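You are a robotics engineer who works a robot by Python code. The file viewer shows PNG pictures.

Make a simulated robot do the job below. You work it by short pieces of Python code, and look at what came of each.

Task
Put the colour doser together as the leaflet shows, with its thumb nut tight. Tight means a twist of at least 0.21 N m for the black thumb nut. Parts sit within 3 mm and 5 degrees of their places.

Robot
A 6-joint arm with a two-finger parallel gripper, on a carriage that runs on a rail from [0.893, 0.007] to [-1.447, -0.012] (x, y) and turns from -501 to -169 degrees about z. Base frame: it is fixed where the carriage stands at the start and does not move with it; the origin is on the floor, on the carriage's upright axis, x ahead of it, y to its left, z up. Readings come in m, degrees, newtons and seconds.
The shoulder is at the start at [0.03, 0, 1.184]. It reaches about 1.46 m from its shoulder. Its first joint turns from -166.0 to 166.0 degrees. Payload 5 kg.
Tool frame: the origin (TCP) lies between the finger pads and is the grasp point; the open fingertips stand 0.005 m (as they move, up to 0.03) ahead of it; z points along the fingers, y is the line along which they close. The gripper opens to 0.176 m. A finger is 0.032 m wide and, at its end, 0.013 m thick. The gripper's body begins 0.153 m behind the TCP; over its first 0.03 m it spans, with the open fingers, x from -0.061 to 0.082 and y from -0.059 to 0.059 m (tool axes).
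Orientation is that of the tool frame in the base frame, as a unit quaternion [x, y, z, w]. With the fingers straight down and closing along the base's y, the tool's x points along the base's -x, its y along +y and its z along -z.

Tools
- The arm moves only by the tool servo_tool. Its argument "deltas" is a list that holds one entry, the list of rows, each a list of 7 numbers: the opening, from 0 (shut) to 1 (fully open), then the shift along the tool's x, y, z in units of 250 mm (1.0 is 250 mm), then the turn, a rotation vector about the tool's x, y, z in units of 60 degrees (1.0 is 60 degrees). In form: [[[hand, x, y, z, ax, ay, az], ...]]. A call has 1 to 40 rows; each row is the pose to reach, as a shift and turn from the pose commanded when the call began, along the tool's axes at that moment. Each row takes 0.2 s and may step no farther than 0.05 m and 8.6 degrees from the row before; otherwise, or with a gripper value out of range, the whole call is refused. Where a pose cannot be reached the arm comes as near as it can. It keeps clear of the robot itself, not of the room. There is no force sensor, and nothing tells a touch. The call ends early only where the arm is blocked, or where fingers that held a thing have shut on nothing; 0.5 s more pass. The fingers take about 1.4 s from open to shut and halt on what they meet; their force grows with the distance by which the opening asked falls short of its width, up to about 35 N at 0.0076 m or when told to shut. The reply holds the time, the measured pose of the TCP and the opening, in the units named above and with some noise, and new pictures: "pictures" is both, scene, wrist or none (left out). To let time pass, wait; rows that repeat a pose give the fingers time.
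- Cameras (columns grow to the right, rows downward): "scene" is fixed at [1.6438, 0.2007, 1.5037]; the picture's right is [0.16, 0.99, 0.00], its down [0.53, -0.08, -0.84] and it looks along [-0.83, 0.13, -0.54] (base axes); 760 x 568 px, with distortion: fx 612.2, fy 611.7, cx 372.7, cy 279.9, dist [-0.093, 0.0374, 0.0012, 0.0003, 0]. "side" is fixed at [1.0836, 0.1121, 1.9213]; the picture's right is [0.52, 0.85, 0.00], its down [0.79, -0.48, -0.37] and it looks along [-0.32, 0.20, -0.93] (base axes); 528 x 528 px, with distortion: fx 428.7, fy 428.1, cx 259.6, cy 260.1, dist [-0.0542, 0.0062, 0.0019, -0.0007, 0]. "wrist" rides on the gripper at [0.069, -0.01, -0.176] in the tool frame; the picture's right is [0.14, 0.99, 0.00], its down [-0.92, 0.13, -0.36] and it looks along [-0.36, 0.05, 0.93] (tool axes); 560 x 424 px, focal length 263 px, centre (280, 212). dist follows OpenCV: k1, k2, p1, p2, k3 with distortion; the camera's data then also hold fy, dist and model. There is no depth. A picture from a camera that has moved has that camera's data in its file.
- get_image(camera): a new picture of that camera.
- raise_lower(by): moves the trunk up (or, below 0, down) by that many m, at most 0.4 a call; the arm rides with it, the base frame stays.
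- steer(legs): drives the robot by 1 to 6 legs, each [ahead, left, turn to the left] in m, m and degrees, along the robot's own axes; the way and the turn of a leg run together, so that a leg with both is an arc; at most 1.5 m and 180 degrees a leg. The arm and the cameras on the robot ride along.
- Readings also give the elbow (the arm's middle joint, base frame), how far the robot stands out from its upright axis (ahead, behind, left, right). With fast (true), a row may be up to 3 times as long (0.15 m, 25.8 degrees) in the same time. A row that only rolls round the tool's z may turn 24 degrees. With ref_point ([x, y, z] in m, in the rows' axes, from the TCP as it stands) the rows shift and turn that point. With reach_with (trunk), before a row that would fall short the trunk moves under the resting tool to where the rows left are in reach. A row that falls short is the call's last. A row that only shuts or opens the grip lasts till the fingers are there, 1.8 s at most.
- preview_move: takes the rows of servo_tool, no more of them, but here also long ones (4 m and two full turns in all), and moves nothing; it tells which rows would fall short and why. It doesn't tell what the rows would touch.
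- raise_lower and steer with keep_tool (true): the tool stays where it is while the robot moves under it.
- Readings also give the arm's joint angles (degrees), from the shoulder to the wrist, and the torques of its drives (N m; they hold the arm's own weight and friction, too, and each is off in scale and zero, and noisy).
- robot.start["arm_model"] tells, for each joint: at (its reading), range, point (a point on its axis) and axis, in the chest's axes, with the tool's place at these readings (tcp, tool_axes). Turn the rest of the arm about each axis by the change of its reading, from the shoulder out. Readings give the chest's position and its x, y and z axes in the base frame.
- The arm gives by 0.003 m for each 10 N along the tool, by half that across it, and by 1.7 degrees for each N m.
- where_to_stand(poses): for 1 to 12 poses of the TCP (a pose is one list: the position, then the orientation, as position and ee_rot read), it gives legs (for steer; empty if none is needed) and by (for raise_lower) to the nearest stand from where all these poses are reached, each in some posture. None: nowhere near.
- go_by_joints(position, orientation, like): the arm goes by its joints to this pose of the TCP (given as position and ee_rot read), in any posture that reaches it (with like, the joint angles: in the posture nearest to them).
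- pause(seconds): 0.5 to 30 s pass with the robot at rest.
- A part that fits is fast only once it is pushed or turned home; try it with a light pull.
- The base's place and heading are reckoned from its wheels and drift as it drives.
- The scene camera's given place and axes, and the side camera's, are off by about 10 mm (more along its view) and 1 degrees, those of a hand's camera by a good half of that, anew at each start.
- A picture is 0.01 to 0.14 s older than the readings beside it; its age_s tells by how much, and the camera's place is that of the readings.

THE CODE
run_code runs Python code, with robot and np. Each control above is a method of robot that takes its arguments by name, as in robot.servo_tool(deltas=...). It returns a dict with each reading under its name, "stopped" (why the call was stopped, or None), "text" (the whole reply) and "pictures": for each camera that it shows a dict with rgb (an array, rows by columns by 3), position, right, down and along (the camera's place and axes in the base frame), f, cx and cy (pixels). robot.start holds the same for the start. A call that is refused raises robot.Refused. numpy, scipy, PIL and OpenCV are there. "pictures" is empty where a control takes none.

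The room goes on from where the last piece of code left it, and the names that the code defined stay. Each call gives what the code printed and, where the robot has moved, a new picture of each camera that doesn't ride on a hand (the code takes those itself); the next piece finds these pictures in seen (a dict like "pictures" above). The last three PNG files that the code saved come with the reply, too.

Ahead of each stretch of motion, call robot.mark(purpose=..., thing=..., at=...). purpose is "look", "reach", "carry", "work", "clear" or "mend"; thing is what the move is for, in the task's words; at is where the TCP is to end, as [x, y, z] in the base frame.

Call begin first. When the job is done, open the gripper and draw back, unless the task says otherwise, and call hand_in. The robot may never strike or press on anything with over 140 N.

Request:
begin()

```text
The code runs in /workdir/runs/start0.
time: 0.0
position: [0.7154, -0.0553, 1.2567]
ee_rot: [0.0, 1.0, 0.001, 0.0]
grip_width: 0.1758
joint angles: [4.6, 19.1, 0.0, 100.5, 0.0, 60.4, -4.6]
joint torques: [-0.39, -55.52, -0.83, -19.03, 0.17, -0.26, -0.14]
elbow: [0.2851, -0.0167, 1.7846]
trunk travel left (down, up): [-0.151, 0.199]
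robot x, y, heading: [0.0031, 0.0009, -0.1]
stands out: [1.124, 1.678, 0.398, 0.247]
chest position: [0.0007, 0.0011, 1.1832]
chest axes: [[1.0, 0.0, 0.0], [0.0, 1.0, 0.0], [0.0, 0.0, 1.0]]
at 0 s; pictures: scene, side
```

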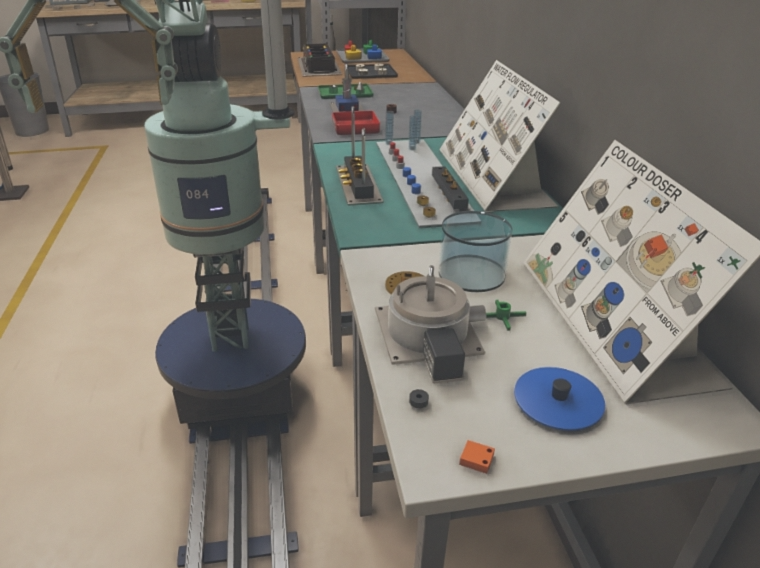

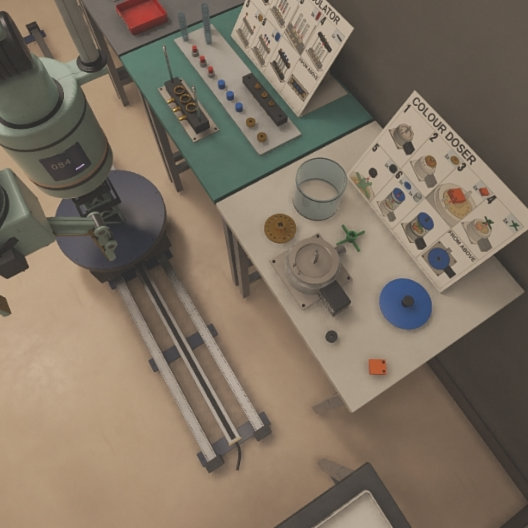

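```python
import cv2, json
from PIL import Image
print(robot.start.keys())
for k,v in robot.start.items():
    if k!='pictures': print(k, v)
for c,p in robot.start['pictures'].items():
    print(c,{k:(v if k!='rgb' else v.shape) for k,v in p.items()})
def crop(p,x0,y0,x1,y1,s,name):
    im=p['rgb'] if isinstance(p,dict) else p
    c=cv2.resize(np.ascontiguousarray(im[y0:y1,x0:x1]),None,fx=s,fy=s,interpolation=cv2.INTER_CUBIC)
    Image.fromarray(c).save(name)
P=robot.start['pictures']
crop(P['scene'],510,130,760,410,4,'a.png')
crop(P['scene'],360,200,620,490,4,'b.png')
crop(P['side'],250,80,528,400,4,'c.png')
```

```text
dict_keys(['stopped', 'text', 'time', 'position', 'ee_rot', 'grip_width', 'joint angles', 'joint torques', 'elbow', 'trunk travel left (down, up)', 'robot x, y, heading', 'stands out', 'chest position', 'chest axes', 'pictures', 'arm_model'])
stopped None
text time: 0.0
position: [0.7154, -0.0553, 1.2567]
ee_rot: [0.0, 1.0, 0.001, 0.0]
grip_width: 0.1758
joint angles: [4.6, 19.1, 0.0, 100.5, 0.0, 60.4, -4.6]
joint torques: [-0.39, -55.52, -0.83, -19.03, 0.17, -0.26, -0.14]
elbow: [0.2851, -0.0167, 1.7846]
trunk travel left (down, up): [-0.151, 0.199]
robot x, y, heading: [0.0031, 0.0009, -0.1]
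stands out: [1.124, 1.678, 0.398, 0.247]
chest position: [0.0007, 0.0011, 1.1832]
chest axes: [[1.0, 0.0, 0.0], [0.0, 1.0, 0.0], [0.0, 0.0, 1.0]]
time 0.0
position [0.7154, -0.0553, 1.2567]
ee_rot [0.0, 1.0, 0.001, 0.0]
grip_width 0.1758
joint angles [4.6, 19.1, 0.0, 100.5, 0.0, 60.4, -4.6]
joint torques [-0.39, -55.52, -0.83, -19.03, 0.17, -0.26, -0.14]
elbow [0.2851, -0.0167, 1.7846]
trunk travel left (down, up) [-0.151, 0.199]
robot x, y, heading [0.0031, 0.0009, -0.1]
stands out [1.124, 1.678, 0.398, 0.247]
chest position [0.0007, 0.0011, 1.1832]
chest axes [[1.0, 0.0, 0.0], [0.0, 1.0, 0.0], [0.0, 0.0, 1.0]]
arm_model {'at': [4.59, 19.13, 0.0, 100.47, 0.0, 60.4, -4.59], 'range': [[-164.0, 164.0], [-84.0, 118.0], [0.0, 0.0], [2.0, 147.0], [-164.0, 164.0], [-115.0, 115.0], [-172.0, 172.0]], 'point': [[0.03, 0.0, -0.178], [0.03, 0.0, 0.0], [0.0937, -0.0051, 0.1841], [0.2846, -0.0204, 0.599], [0.4372, -0.0327, 0.5637], [0.7144, -0.0549, 0.4057], [0.7144, -0.0549, 0.3357]], 'axis': [[0.0, 0.0, -1.0], [0.08, 0.9968, 0.0], [0.0, 0.0, 0.0], [0.08, 0.9968, 0.0], [0.8667, -0.0696, -0.494], [0.08, 0.9968, -0.0001], [0.0, -0.0001, -1.0]], 'slides': [False, False, False, False, False, False, False], 'tcp': [0.7144, -0.055, 0.0727], 'tool_axes': [[-1.0, 0.0, 0.0], [0.0, 1.0, -0.0001], [0.0, -0.0001, -1.0]]}
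scene {'position': array([1.6438, 0.2007, 1.5037]), 'right': array([0.1565, 0.9877, 0.    ]), 'down': array([ 0.53  , -0.084 , -0.8438]), 'along': array([-0.8334,  0.1321, -0.5367]), 'f': 612.2, 'cx': 372.7, 'cy': 279.9, 'fy': 611.7, 'dist': array([-0.093 ,  0.0374,  0.0012,  0.0003,  0.    ]), 'model': 'radial', 'age_s': 0.105, 'rgb': (568, 760, 3)}
wrist {'position': array([ 0.6445, -0.0653,  1.4325]), 'right': array([-0.1382,  0.9904, -0.    ]), 'down': array([0.9235, 0.1289, 0.3614]), 'along': array([ 0.3579,  0.0499, -0.9324]), 'f': 263.0, 'cx': 280.0, 'cy': 212.0, 'age_s': 0.044, 'rgb': (424, 560, 3)}
side {'position': array([1.0836, 0.1121, 1.9213]), 'right': array([0.5226, 0.8526, 0.    ]), 'down': array([ 0.7909, -0.4849, -0.3733]), 'along': array([-0.3182,  0.1951, -0.9277]), 'f': 428.7, 'cx': 259.6, 'cy': 260.1, 'fy': 428.1, 'dist': array([-0.0542,  0.0062,  0.0019, -0.0007,  0.    ]), 'model': 'radial', 'age_s': 0.113, 'rgb': (528, 528, 3)}
at 0 s; pictures: a.png, b.png, c.png
```

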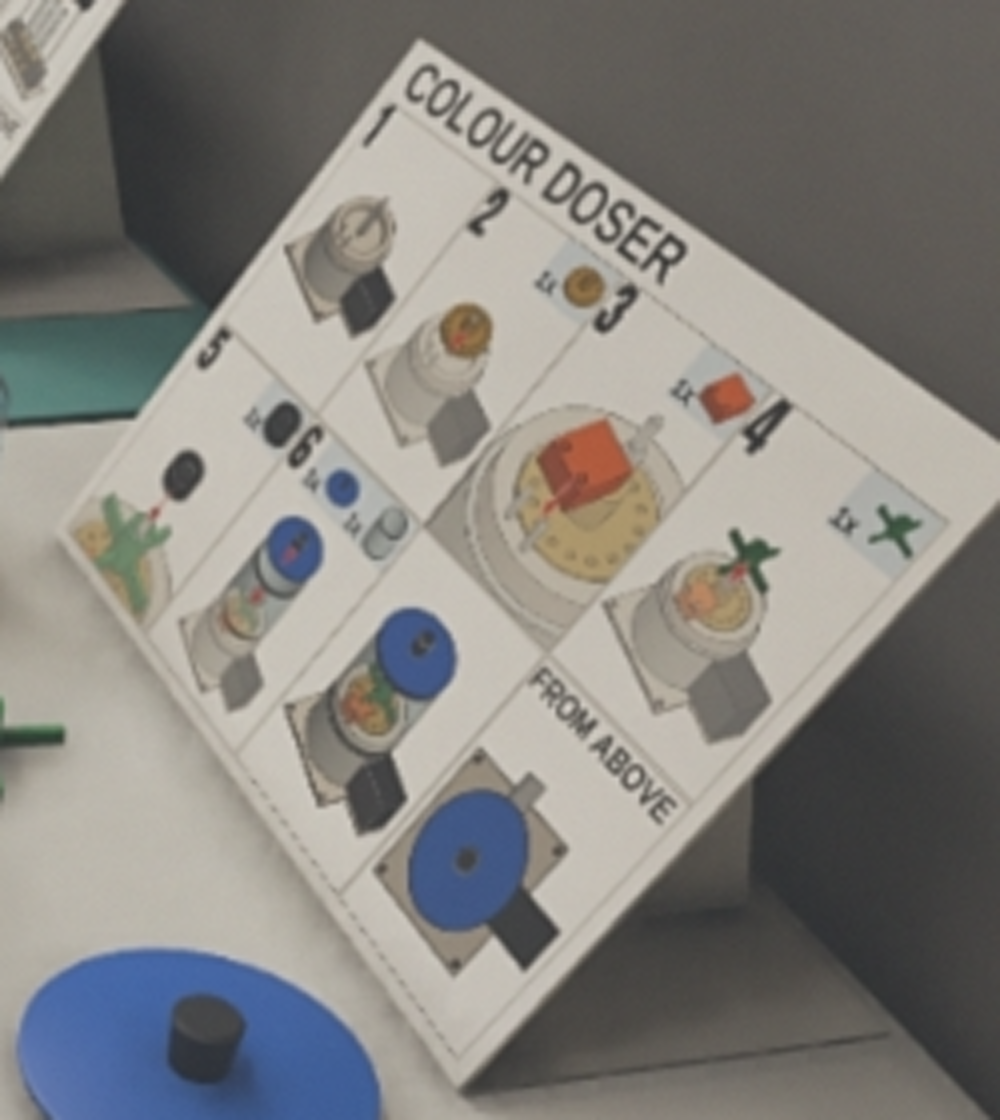

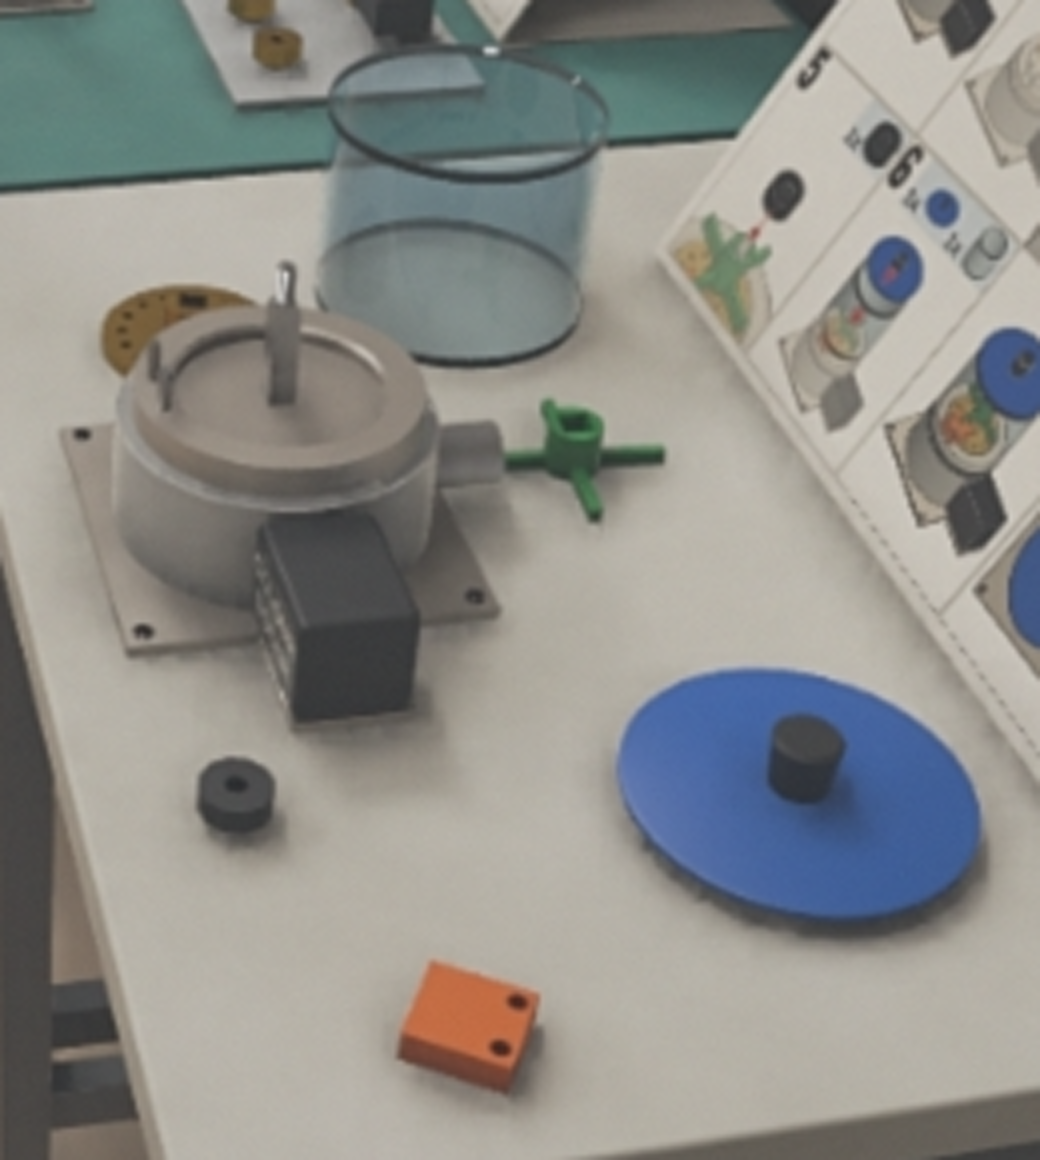

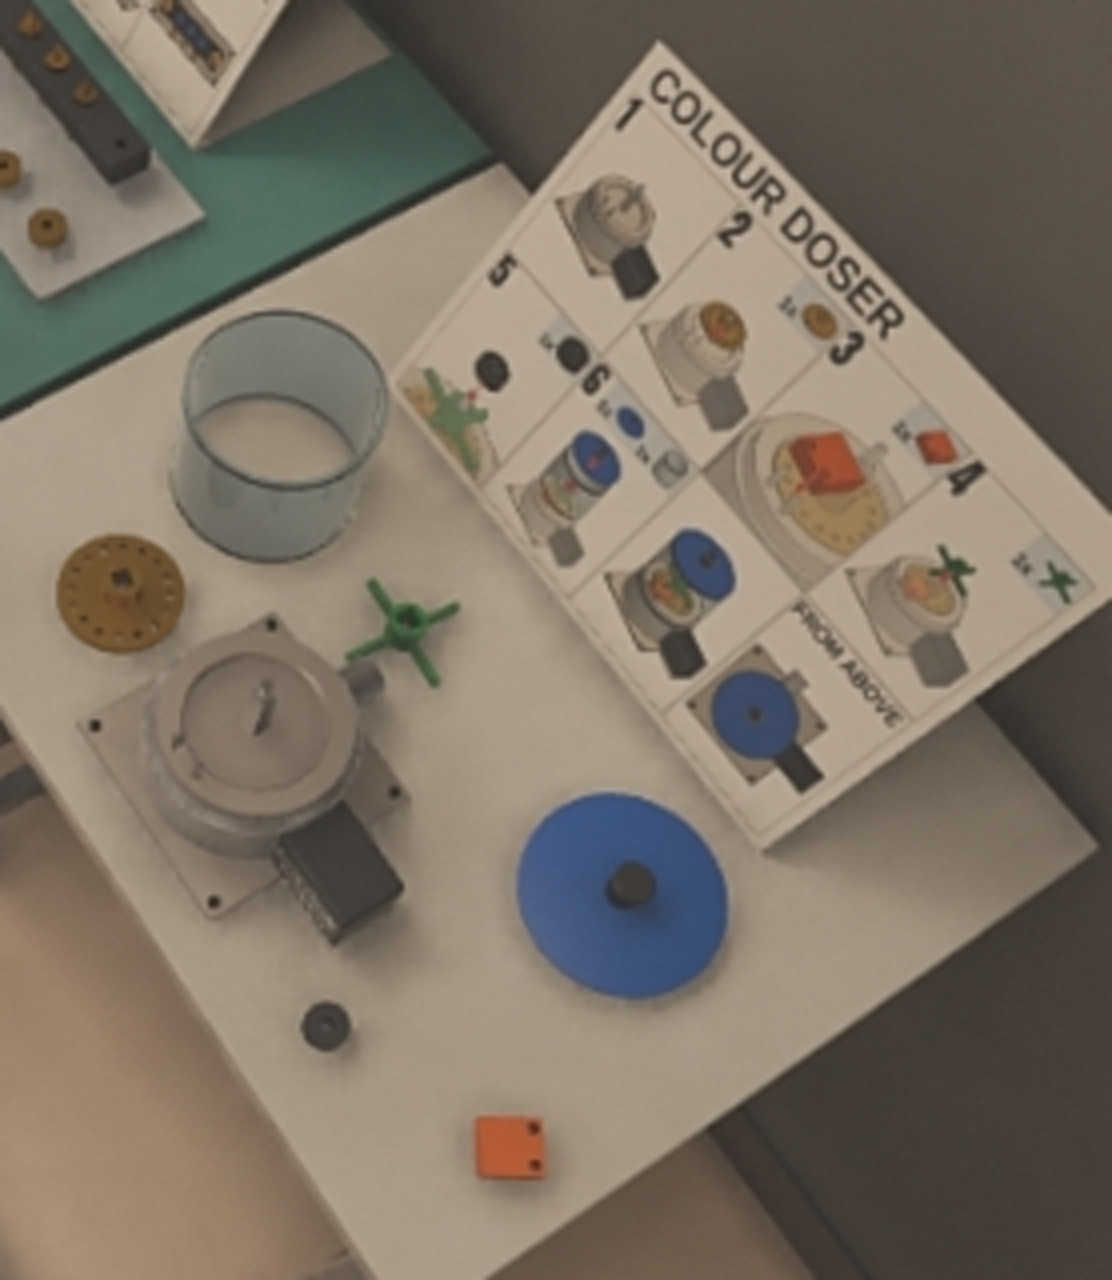

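```python
def grab(cam,n=6):
    acc=[];p=None
    for i in range(n):
        r=robot.get_image(camera=cam)
        p=r['pictures'][cam]
        acc.append(p['rgb'].astype(np.float32))
    p=dict(p); p['f32']=np.mean(acc,0); p['rgb']=np.clip(p['f32']+.5,0,255).astype(np.uint8)
    return p
r=robot.get_image(camera='scene'); print(r.keys(), r['text'])
S0=grab('scene',10); D0=grab('side',10); W0=grab('wrist',3)
def rect(p,pts,w,h,name):
    H=cv2.getPerspectiveTransform(np.float32(pts),np.float32([[0,0],[w,0],[w,h],[0,h]]))
    im=cv2.warpPerspective(p['rgb'],H,(w,h),flags=cv2.INTER_LANCZOS4)
    Image.fromarray(im).save(name)
rect(S0,[[614.5,139.5],[766,245],[625.5,402],[524,264]],1500,1200,'a.png')
rect(D0,[[414.5,89.5],[540,220],[441,292],[347,173.5]],1500,1200,'b.png')
crop(W0,0,0,560,424,2,'c.png')
print(robot.get_image(camera='wrist')['text'])
```

```text
dict_keys(['stopped', 'text', 'taken', 'pictures']) taken
taken
at 0 s; pictures: a.png, b.png, c.png
```

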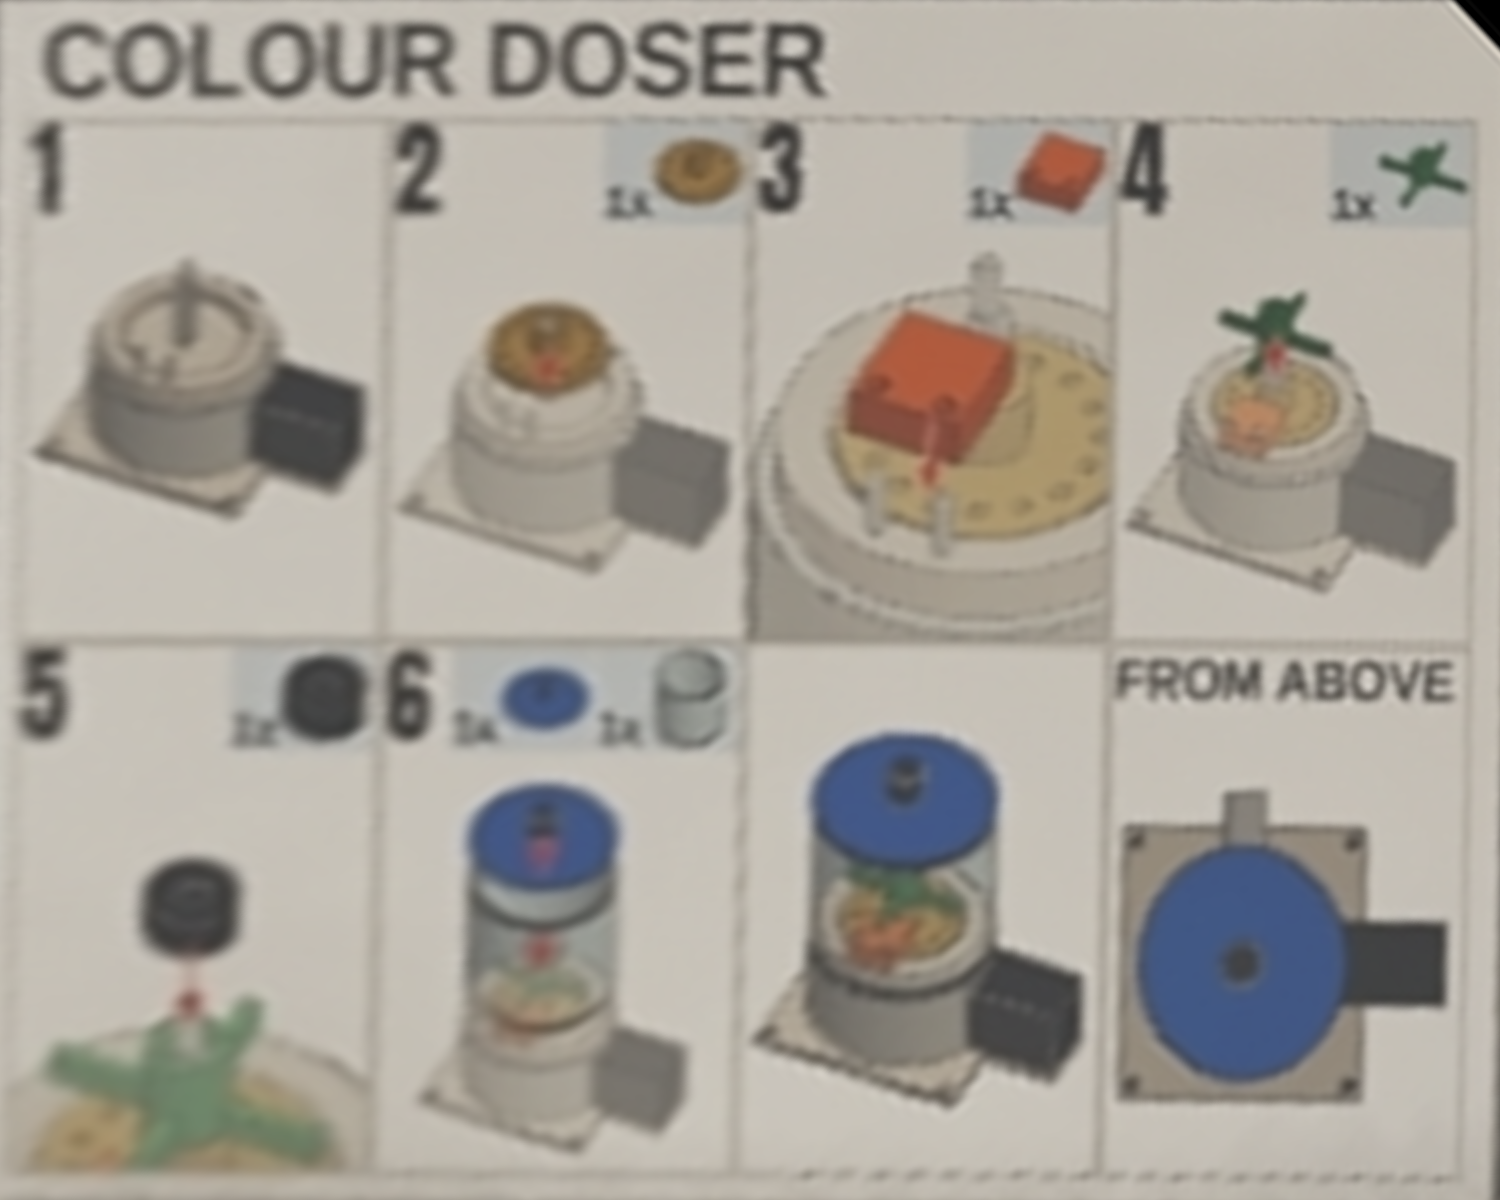

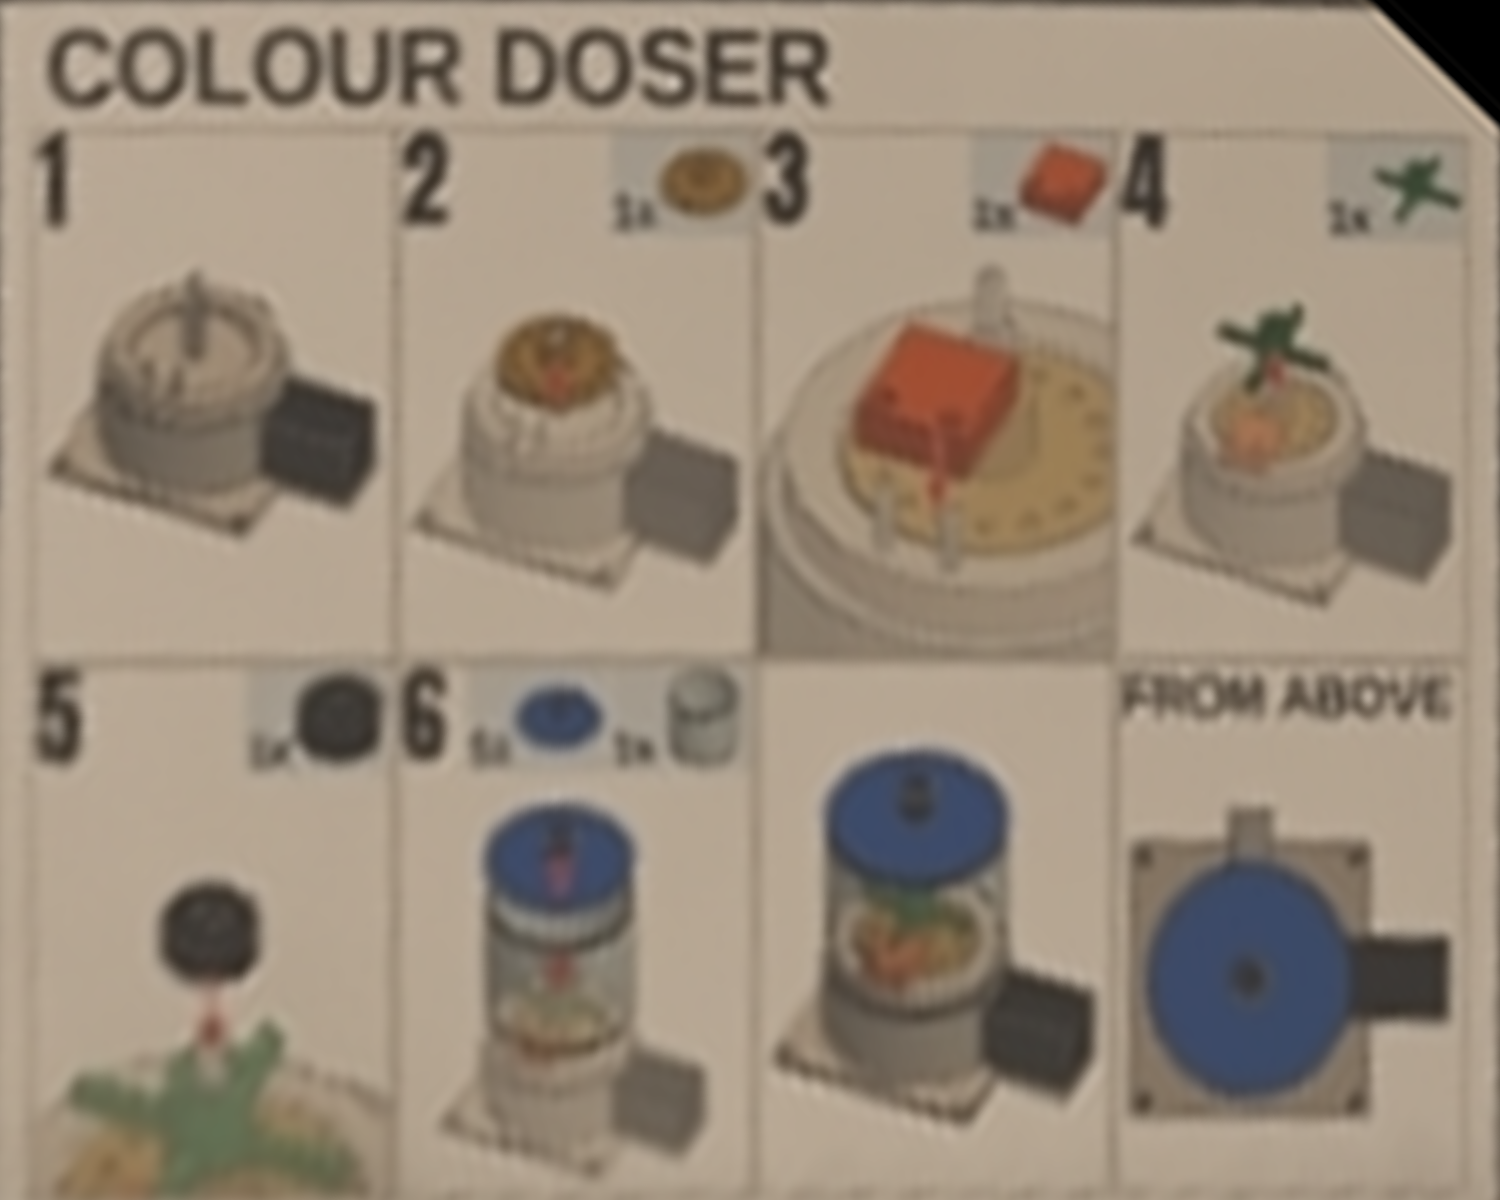

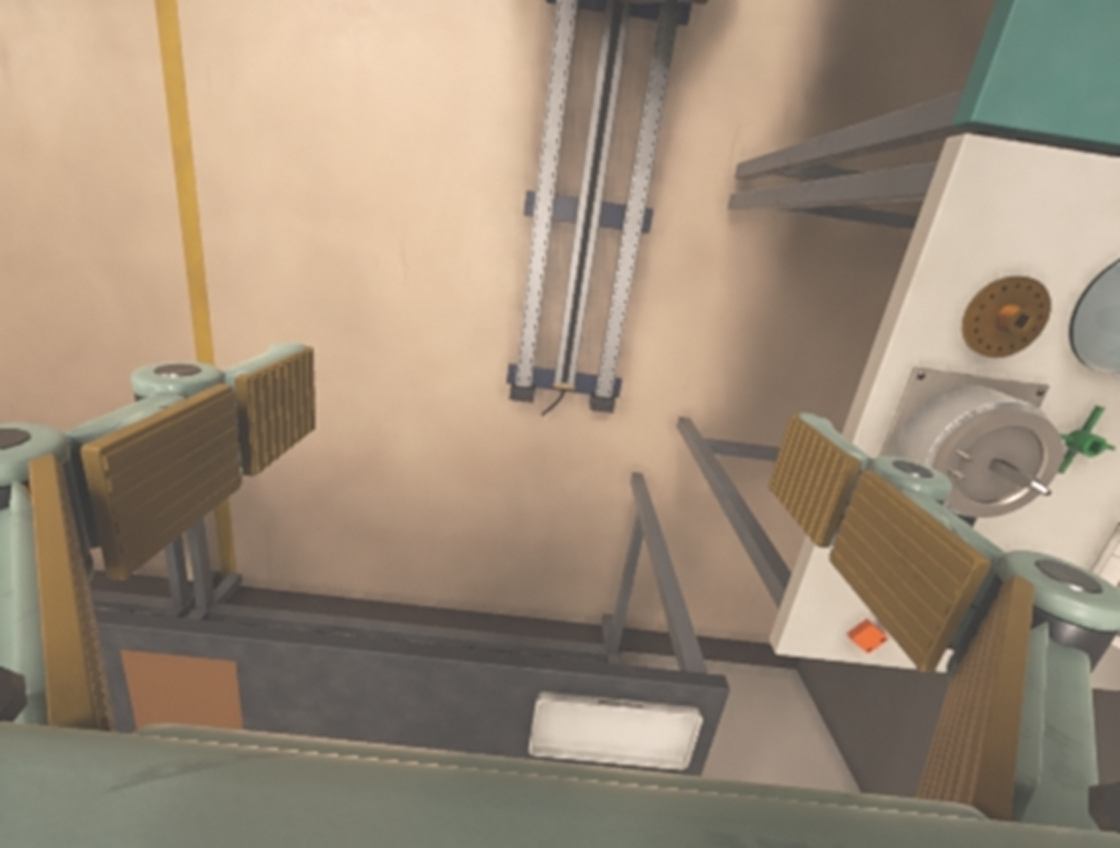

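```python
def zoom(p,x0,y0,x1,y1,s,name=None,grid=10,gain=None,marks=None):
    im=p['f32'] if 'f32' in p else p['rgb'].astype(np.float32)
    # pixel centre (u,v) -> ((u-x0+.5)*s-.5)
    c=cv2.resize(np.ascontiguousarray(im[y0:y1,x0:x1]),None,fx=s,fy=s,interpolation=cv2.INTER_CUBIC)
    if gain:
        lo,hi=np.percentile(c,[0.3,99.8]); c=np.clip((c-lo)/(hi-lo),0,1)**gain*255
    c=np.ascontiguousarray(np.clip(c,0,255).astype(np.uint8))
    if grid:
        for u in range((x0//grid+1)*grid,x1,grid):
            X=int((u-x0+.5)*s); cv2.line(c,(X,0),(X,8),(255,255,0),1); cv2.putText(c,str(u),(X-12,20),0,.4,(255,0,0),1)
            for v in range((y0//grid+1)*grid,y1,grid):
                Y=int((v-y0+.5)*s); c[Y-1:Y+1,X-1:X+1]=(0,255,255)
        for v in range((y0//grid+1)*grid,y1,grid):
            Y=int((v-y0+.5)*s); cv2.line(c,(0,Y),(8,Y),(255,255,0),1); cv2.putText(c,str(v),(10,Y+4),0,.4,(255,0,0),1)
    if marks is not None:
        for m in marks:
            m=np.atleast_2d(m)
            q=((m-[x0,y0]+.5)*s-.5)
            if len(q)==1: cv2.drawMarker(c,tuple(int(round(a)) for a in q[0]),(255,0,255),cv2.MARKER_CROSS,10,1)
            else: cv2.polylines(c,[np.round(q*16).astype(np.int32)],False,(255,0,255),1,cv2.LINE_AA,4)
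    if name: Image.fromarray(c).save(name)
    return c
zoom(S0,370,255,530,385,8,'a.png',gain=1)
zoom(D0,258,205,372,320,10,'b.png',gain=1)
zoom(W0,440,130,560,270,8,'c.png',gain=1)
```

```text
at 0 s; pictures: a.png, b.png, c.png
```

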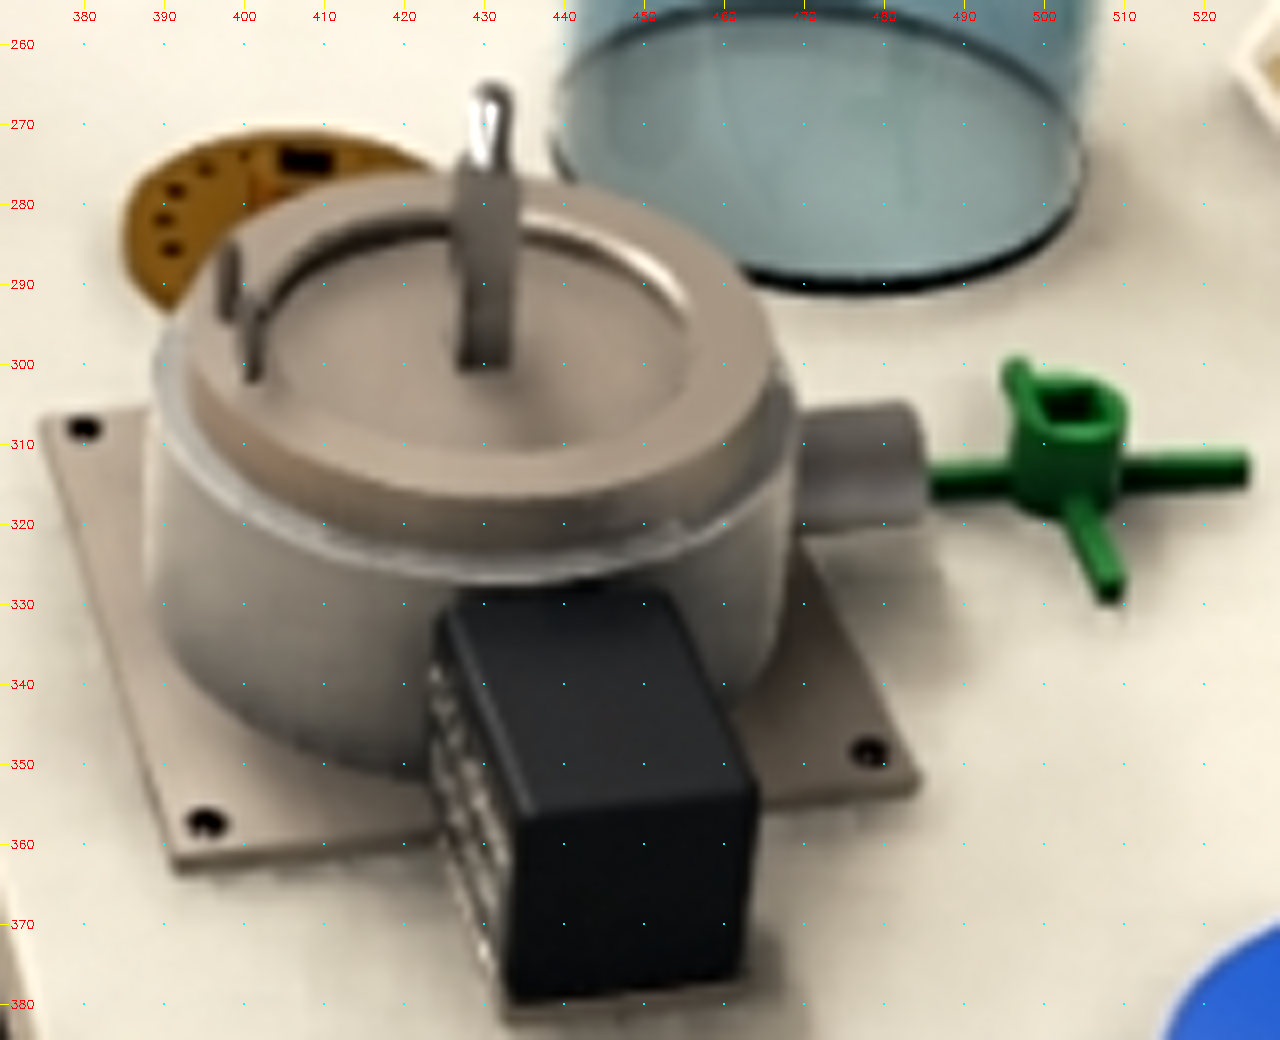

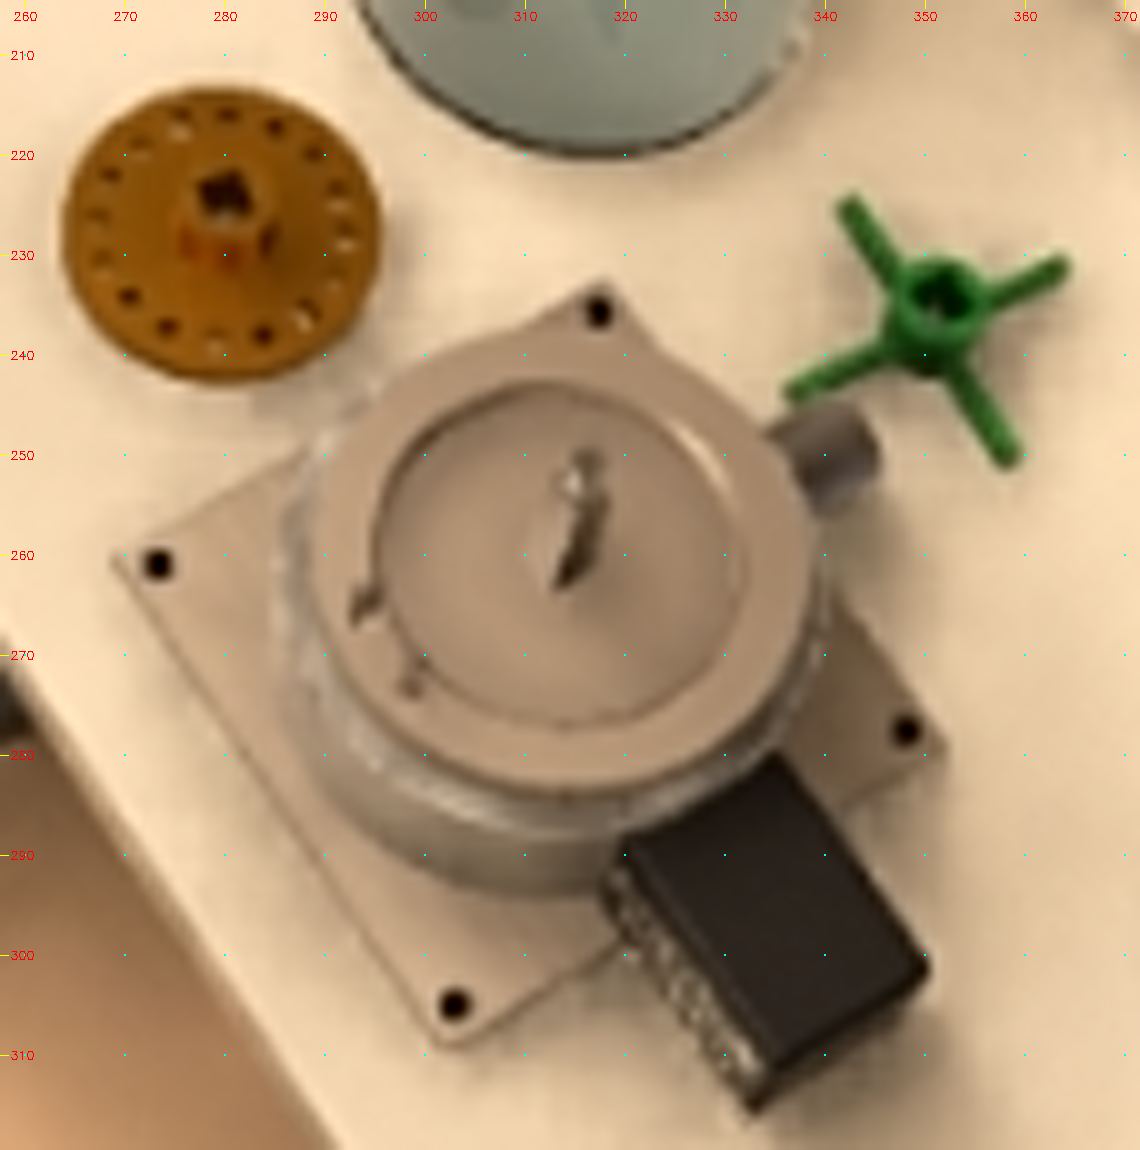

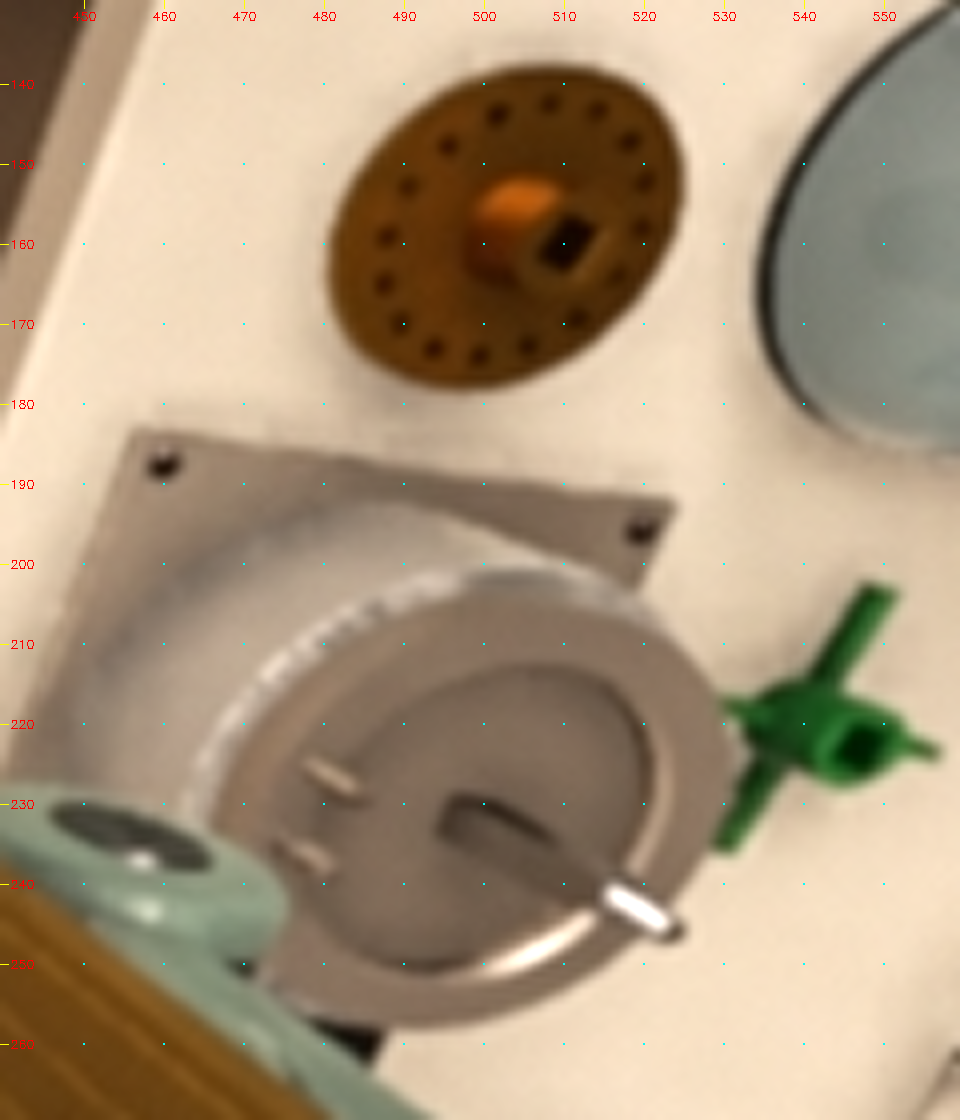

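```python
from scipy.spatial.transform import Rotation as Rot
from scipy.optimize import least_squares
np.set_printoptions(precision=4,suppress=True,linewidth=150)
def camR(p):
    M=np.array([p['right'],p['down'],p['along']],float).T
    U,_,Vt=np.linalg.svd(M); return U@Vt
def proj(p,X):
    X=np.atleast_2d(X); Y=(X-p['position'])@camR(p)
    x=Y[:,0]/Y[:,2]; y=Y[:,1]/Y[:,2]
    if 'dist' in p:
        k1,k2,p1,p2,k3=p['dist']; r2=x*x+y*y; k=1+k1*r2+k2*r2*r2+k3*r2**3
        x,y=x*k+2*p1*x*y+p2*(r2+2*x*x), y*k+p1*(r2+2*y*y)+2*p2*x*y
    return np.c_[p['f']*x+p['cx'],p.get('fy',p['f'])*y+p['cy']]
def ray(p,uv):
    K=np.array([[p['f'],0,p['cx']],[0,p.get('fy',p['f']),p['cy']],[0,0,1.]])
    xy=cv2.undistortPoints(np.array(uv,float).reshape(-1,1,2),K,np.array(p.get('dist',np.zeros(5)),float)).reshape(-1,2)
    d=np.c_[xy,np.ones(len(xy))]@camR(p).T
    d/=np.linalg.norm(d,axis=1,keepdims=True)
    return d[0] if np.ndim(uv)==1 else d
def onz(p,uv,z):
    d=ray(p,uv); o=np.array(p['position'])
    return o+d*((z-o[2])/d[...,2])[...,None]
def tri(obs):
    A=np.zeros((3,3));b=np.zeros(3)
    for p,uv in obs:
        d=ray(p,uv); M=np.eye(3)-np.outer(d,d); A+=M; b+=M@p['position']
    X=np.linalg.solve(A,b)
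    return X,[np.round(proj(p,X)[0]-uv,1) for p,uv in obs]
pts={'h1':dict(S=(380,308),D=(273.3,261),W=(460,187.5)),
'h2':dict(S=(395.3,357.5),D=(303,305)),
'h3':dict(S=(478,348.5),D=(348.1,277.6)),
'h4':dict(D=(317.4,235.7),W=(519.6,196)),
'tip':dict(S=(431,266),D=(316,250.7),W=(523.5,246)),
'dhub':dict(S=(407.7,274.7),D=(280,223.8),W=(510.3,159.7)),
'ghub':dict(S=(503,305),D=(351.6,234),W=(547.1,223.2)),
}
C={'S':S0,'D':D0,'W':W0}
for k,v in pts.items():
    print(k,*tri([(C[c],uv) for c,uv in v.items()]))
zoom(S0,395,355,620,485,6,'a.png',gain=1)
zoom(D0,315,268,440,385,9,'b.png',gain=1)
zoom(S0,425,195,530,300,9,'c.png',gain=1)
```

```text
h1 [0.7461 0.3587 0.8647] [array([ 1.3, -0.6]), array([-0.9,  2.1]), array([ 1.9, -0.9])]
h2 [0.8838 0.3617 0.8609] [array([ 1.9, -0.5]), array([-1.1,  0.7])]
h3 [0.8839 0.5029 0.8621] [array([ 2.3, -0.7]), array([-1.3,  0.8])]
h4 [0.7462 0.5027 0.8636] [array([-0.2,  1.9]), array([ 2.8, -1. ])]
tip [0.8168 0.4297 0.9896] [array([ 1.2, -0.7]), array([-0.8,  2.1]), array([ 2.2, -0.9])]
dhub [0.6705 0.4263 0.8832] [array([ 1.7, -0.7]), array([-1.2,  2.4]), array([ 2.5, -1.3])]
ghub [0.7958 0.5742 0.8828] [array([ 1.9, -1. ]), array([-1.1,  2.3]), array([ 2. , -0.9])]
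at 0 s; pictures: a.png, b.png, c.png
```

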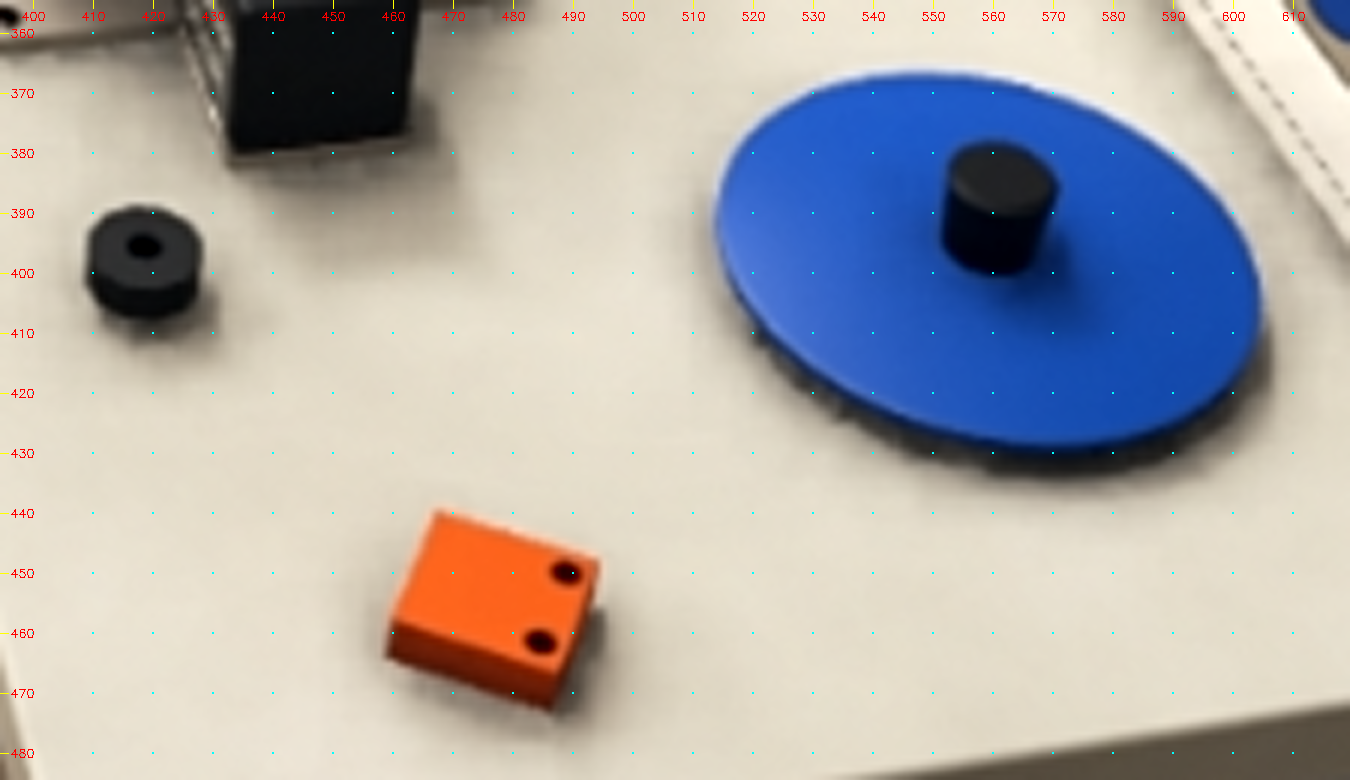

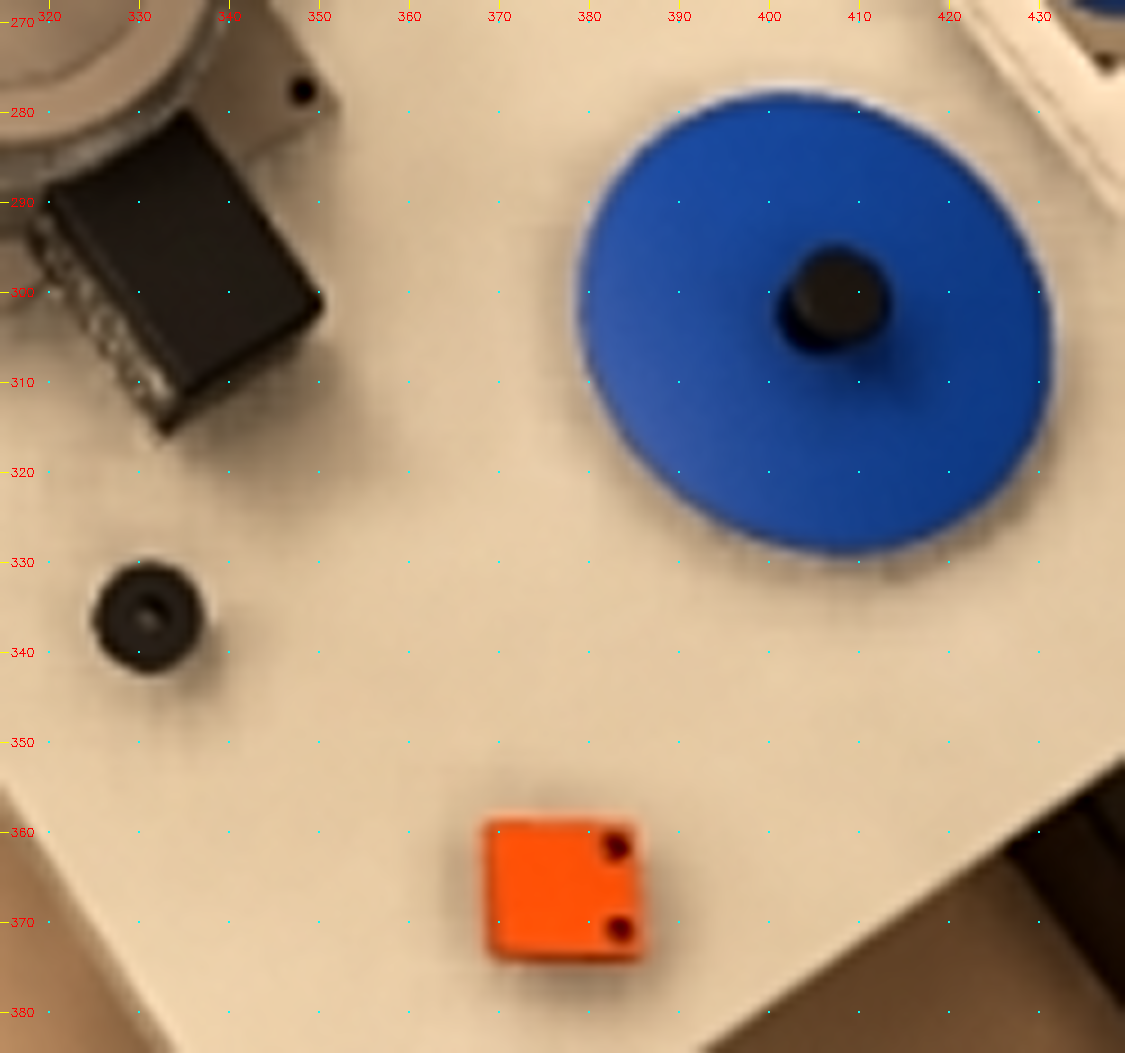

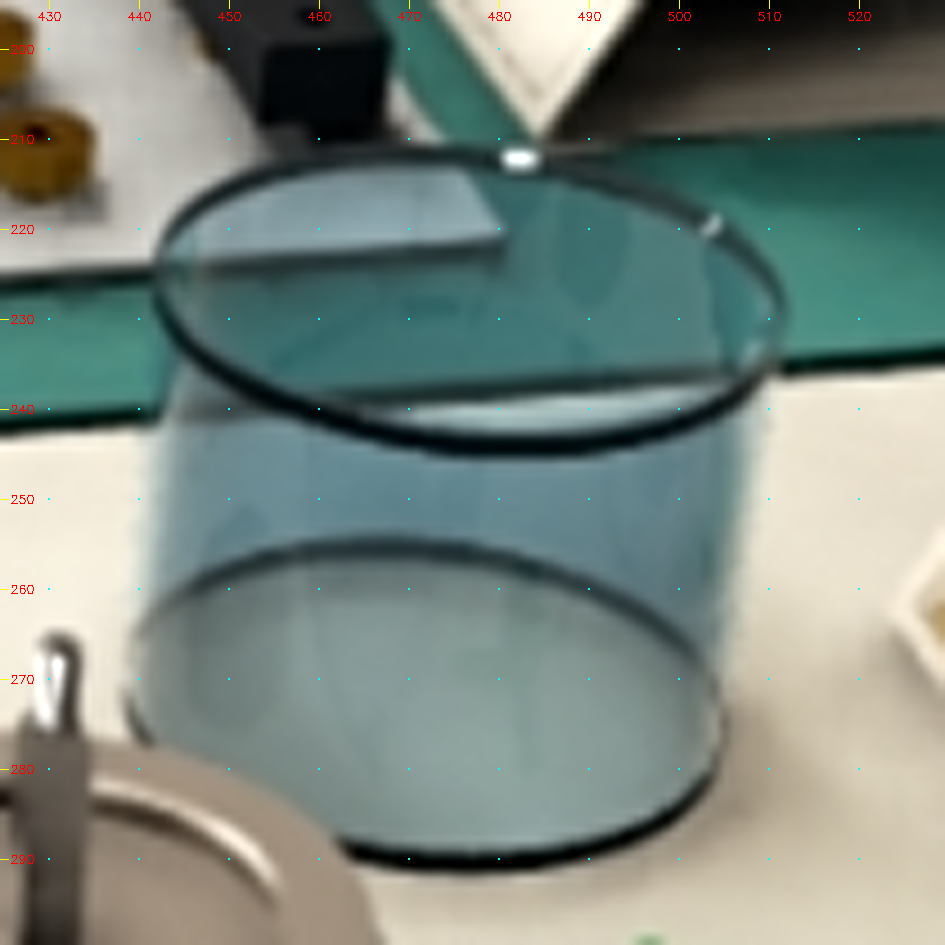

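```python
pts.update({'nut':dict(S=(418.5,395.6),D=(331.3,335.5)),
'oh1':dict(S=(488.7,450),D=(383,361.6)),'oh2':dict(S=(484.5,461.4),D=(383.4,370.7)),
'knob':dict(S=(561.3,384.3),D=(408,300.3)),
'gtop':dict(S=(476.5,228),D=(321.5,179.5)),
'col':dict(S=(277,120),D=(90,66)),
'rod':dict(S=(352,110),D=(163,45)),
'lf1':dict(S=(524,263),D=(347.5,173.5)),'lf2':dict(S=(625.5,402),D=(441,292)),'lf3':dict(S=(614.5,139.5),D=(414.5,89.5)),
'tc1':dict(S=(340,250),D=(216,203)),'tc2':dict(S=(406,505),D=(352,412))})
for k,v in pts.items():
    print(k,*tri([(C[c],uv) for c,uv in v.items()]))
for i in range(6):
    p=robot.get_image(camera='wrist')['pictures']['wrist']; print(p['position'],p['right'],p['along'],p['age_s'])
def Rh(h):  # tool down, tool x heading h deg
    a=np.radians(h); x=np.array([np.cos(a),np.sin(a),0]); z=np.array([0,0,-1.]); return np.c_[x,np.cross(z,x),z]
def pose7(p,h): return [float(a) for a in list(p)+list(Rot.from_matrix(Rh(h)).as_quat())]
print(robot.where_to_stand(poses=[pose7([.67,.426,.9],180),pose7([1.09,.42,.89],58),pose7([1.09,.42,1.0],58),pose7([.817,.43,1.15],180),pose7([1.0,.59,.9],180),pose7([1.0,.59,1.1],180),pose7([.66,.56,1.1],180)])['text'])
zoom(S0,130,0,420,280,4,'a.png',grid=20); zoom(D0,0,0,260,260,4,'b.png',grid=20)
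```

```text
h1 [0.7461 0.3587 0.8647] [array([ 1.3, -0.6]), array([-0.9,  2.1]), array([ 1.9, -0.9])]
h2 [0.8838 0.3617 0.8609] [array([ 1.9, -0.5]), array([-1.1,  0.7])]
h3 [0.8839 0.5029 0.8621] [array([ 2.3, -0.7]), array([-1.3,  0.8])]
h4 [0.7462 0.5027 0.8636] [array([-0.2,  1.9]), array([ 2.8, -1. ])]
tip [0.8168 0.4297 0.9896] [array([ 1.2, -0.7]), array([-0.8,  2.1]), array([ 2.2, -0.9])]
dhub [0.6705 0.4263 0.8832] [array([ 1.7, -0.7]), array([-1.2,  2.4]), array([ 2.5, -1.3])]
ghub [0.7958 0.5742 0.8828] [array([ 1.9, -1. ]), array([-1.1,  2.3]), array([ 2. , -0.9])]
nut [0.9874 0.3765 0.87  ] [array([ 1.7, -0.5]), array([-0.9,  0.6])]
oh1 [1.1061 0.4475 0.8691] [array([ 1.8, -0.5]), array([-0.9,  0.5])]
oh2 [1.1241 0.4356 0.8688] [array([ 1.6, -0.5]), array([-0.8,  0.5])]
knob [1.0174 0.5879 0.8882] [array([ 2. , -0.6]), array([-1.1,  0.6])]
gtop [0.6442 0.5664 0.9601] [array([ 2.7, -1. ]), array([-1.8,  1.1])]
col [-0.0387  0.2025  0.9752] [array([ 1.6, -0.4]), array([-1.3,  0.8])]
rod [0.0587 0.405  1.0239] [array([ 3.2, -1.1]), array([-2.5,  1.8])]
lf1 [0.6198 0.6894 0.8572] [array([ 3.8, -1.5]), array([-2.5,  1.5])]
lf2 [1.0435 0.6876 0.861 ] [array([ 3., -1.]), array([-1.7,  0.7])]
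lf3 [0.6215 0.8341 1.119 ] [array([ 3. , -1.5]), array([-2.3,  1.3])]
tc1 [0.5045 0.3162 0.8546] [array([ 2.7, -0.8]), array([-1.8,  1.2])]
tc2 [1.1624 0.3203 0.8513] [array([ 0.5, -0.1]), array([-0.2,  0.2])]
[ 0.6445 -0.0653  1.4325] [-0.1382  0.9904 -0.    ] [ 0.3579  0.0499 -0.9324] 0.044
[ 0.6445 -0.0653  1.4325] [-0.1382  0.9904 -0.    ] [ 0.3579  0.0499 -0.9324] 0.044
[ 0.6445 -0.0653  1.4325] [-0.1382  0.9904 -0.    ] [ 0.3579  0.0499 -0.9324] 0.044
[ 0.6445 -0.0653  1.4325] [-0.1382  0.9904 -0.    ] [ 0.3579  0.0499 -0.9324] 0.044
[ 0.6445 -0.0653  1.4325] [-0.1382  0.9904 -0.    ] [ 0.3579  0.0499 -0.9324] 0.044
[ 0.6445 -0.0653  1.4325] [-0.1382  0.9904 -0.    ] [ 0.3579  0.0499 -0.9324] 0.044
legs: [[0.2922, 0.0023, 0.0]]
by: 0.1
at 0 s; pictures: scene, side, a.png, b.png
```

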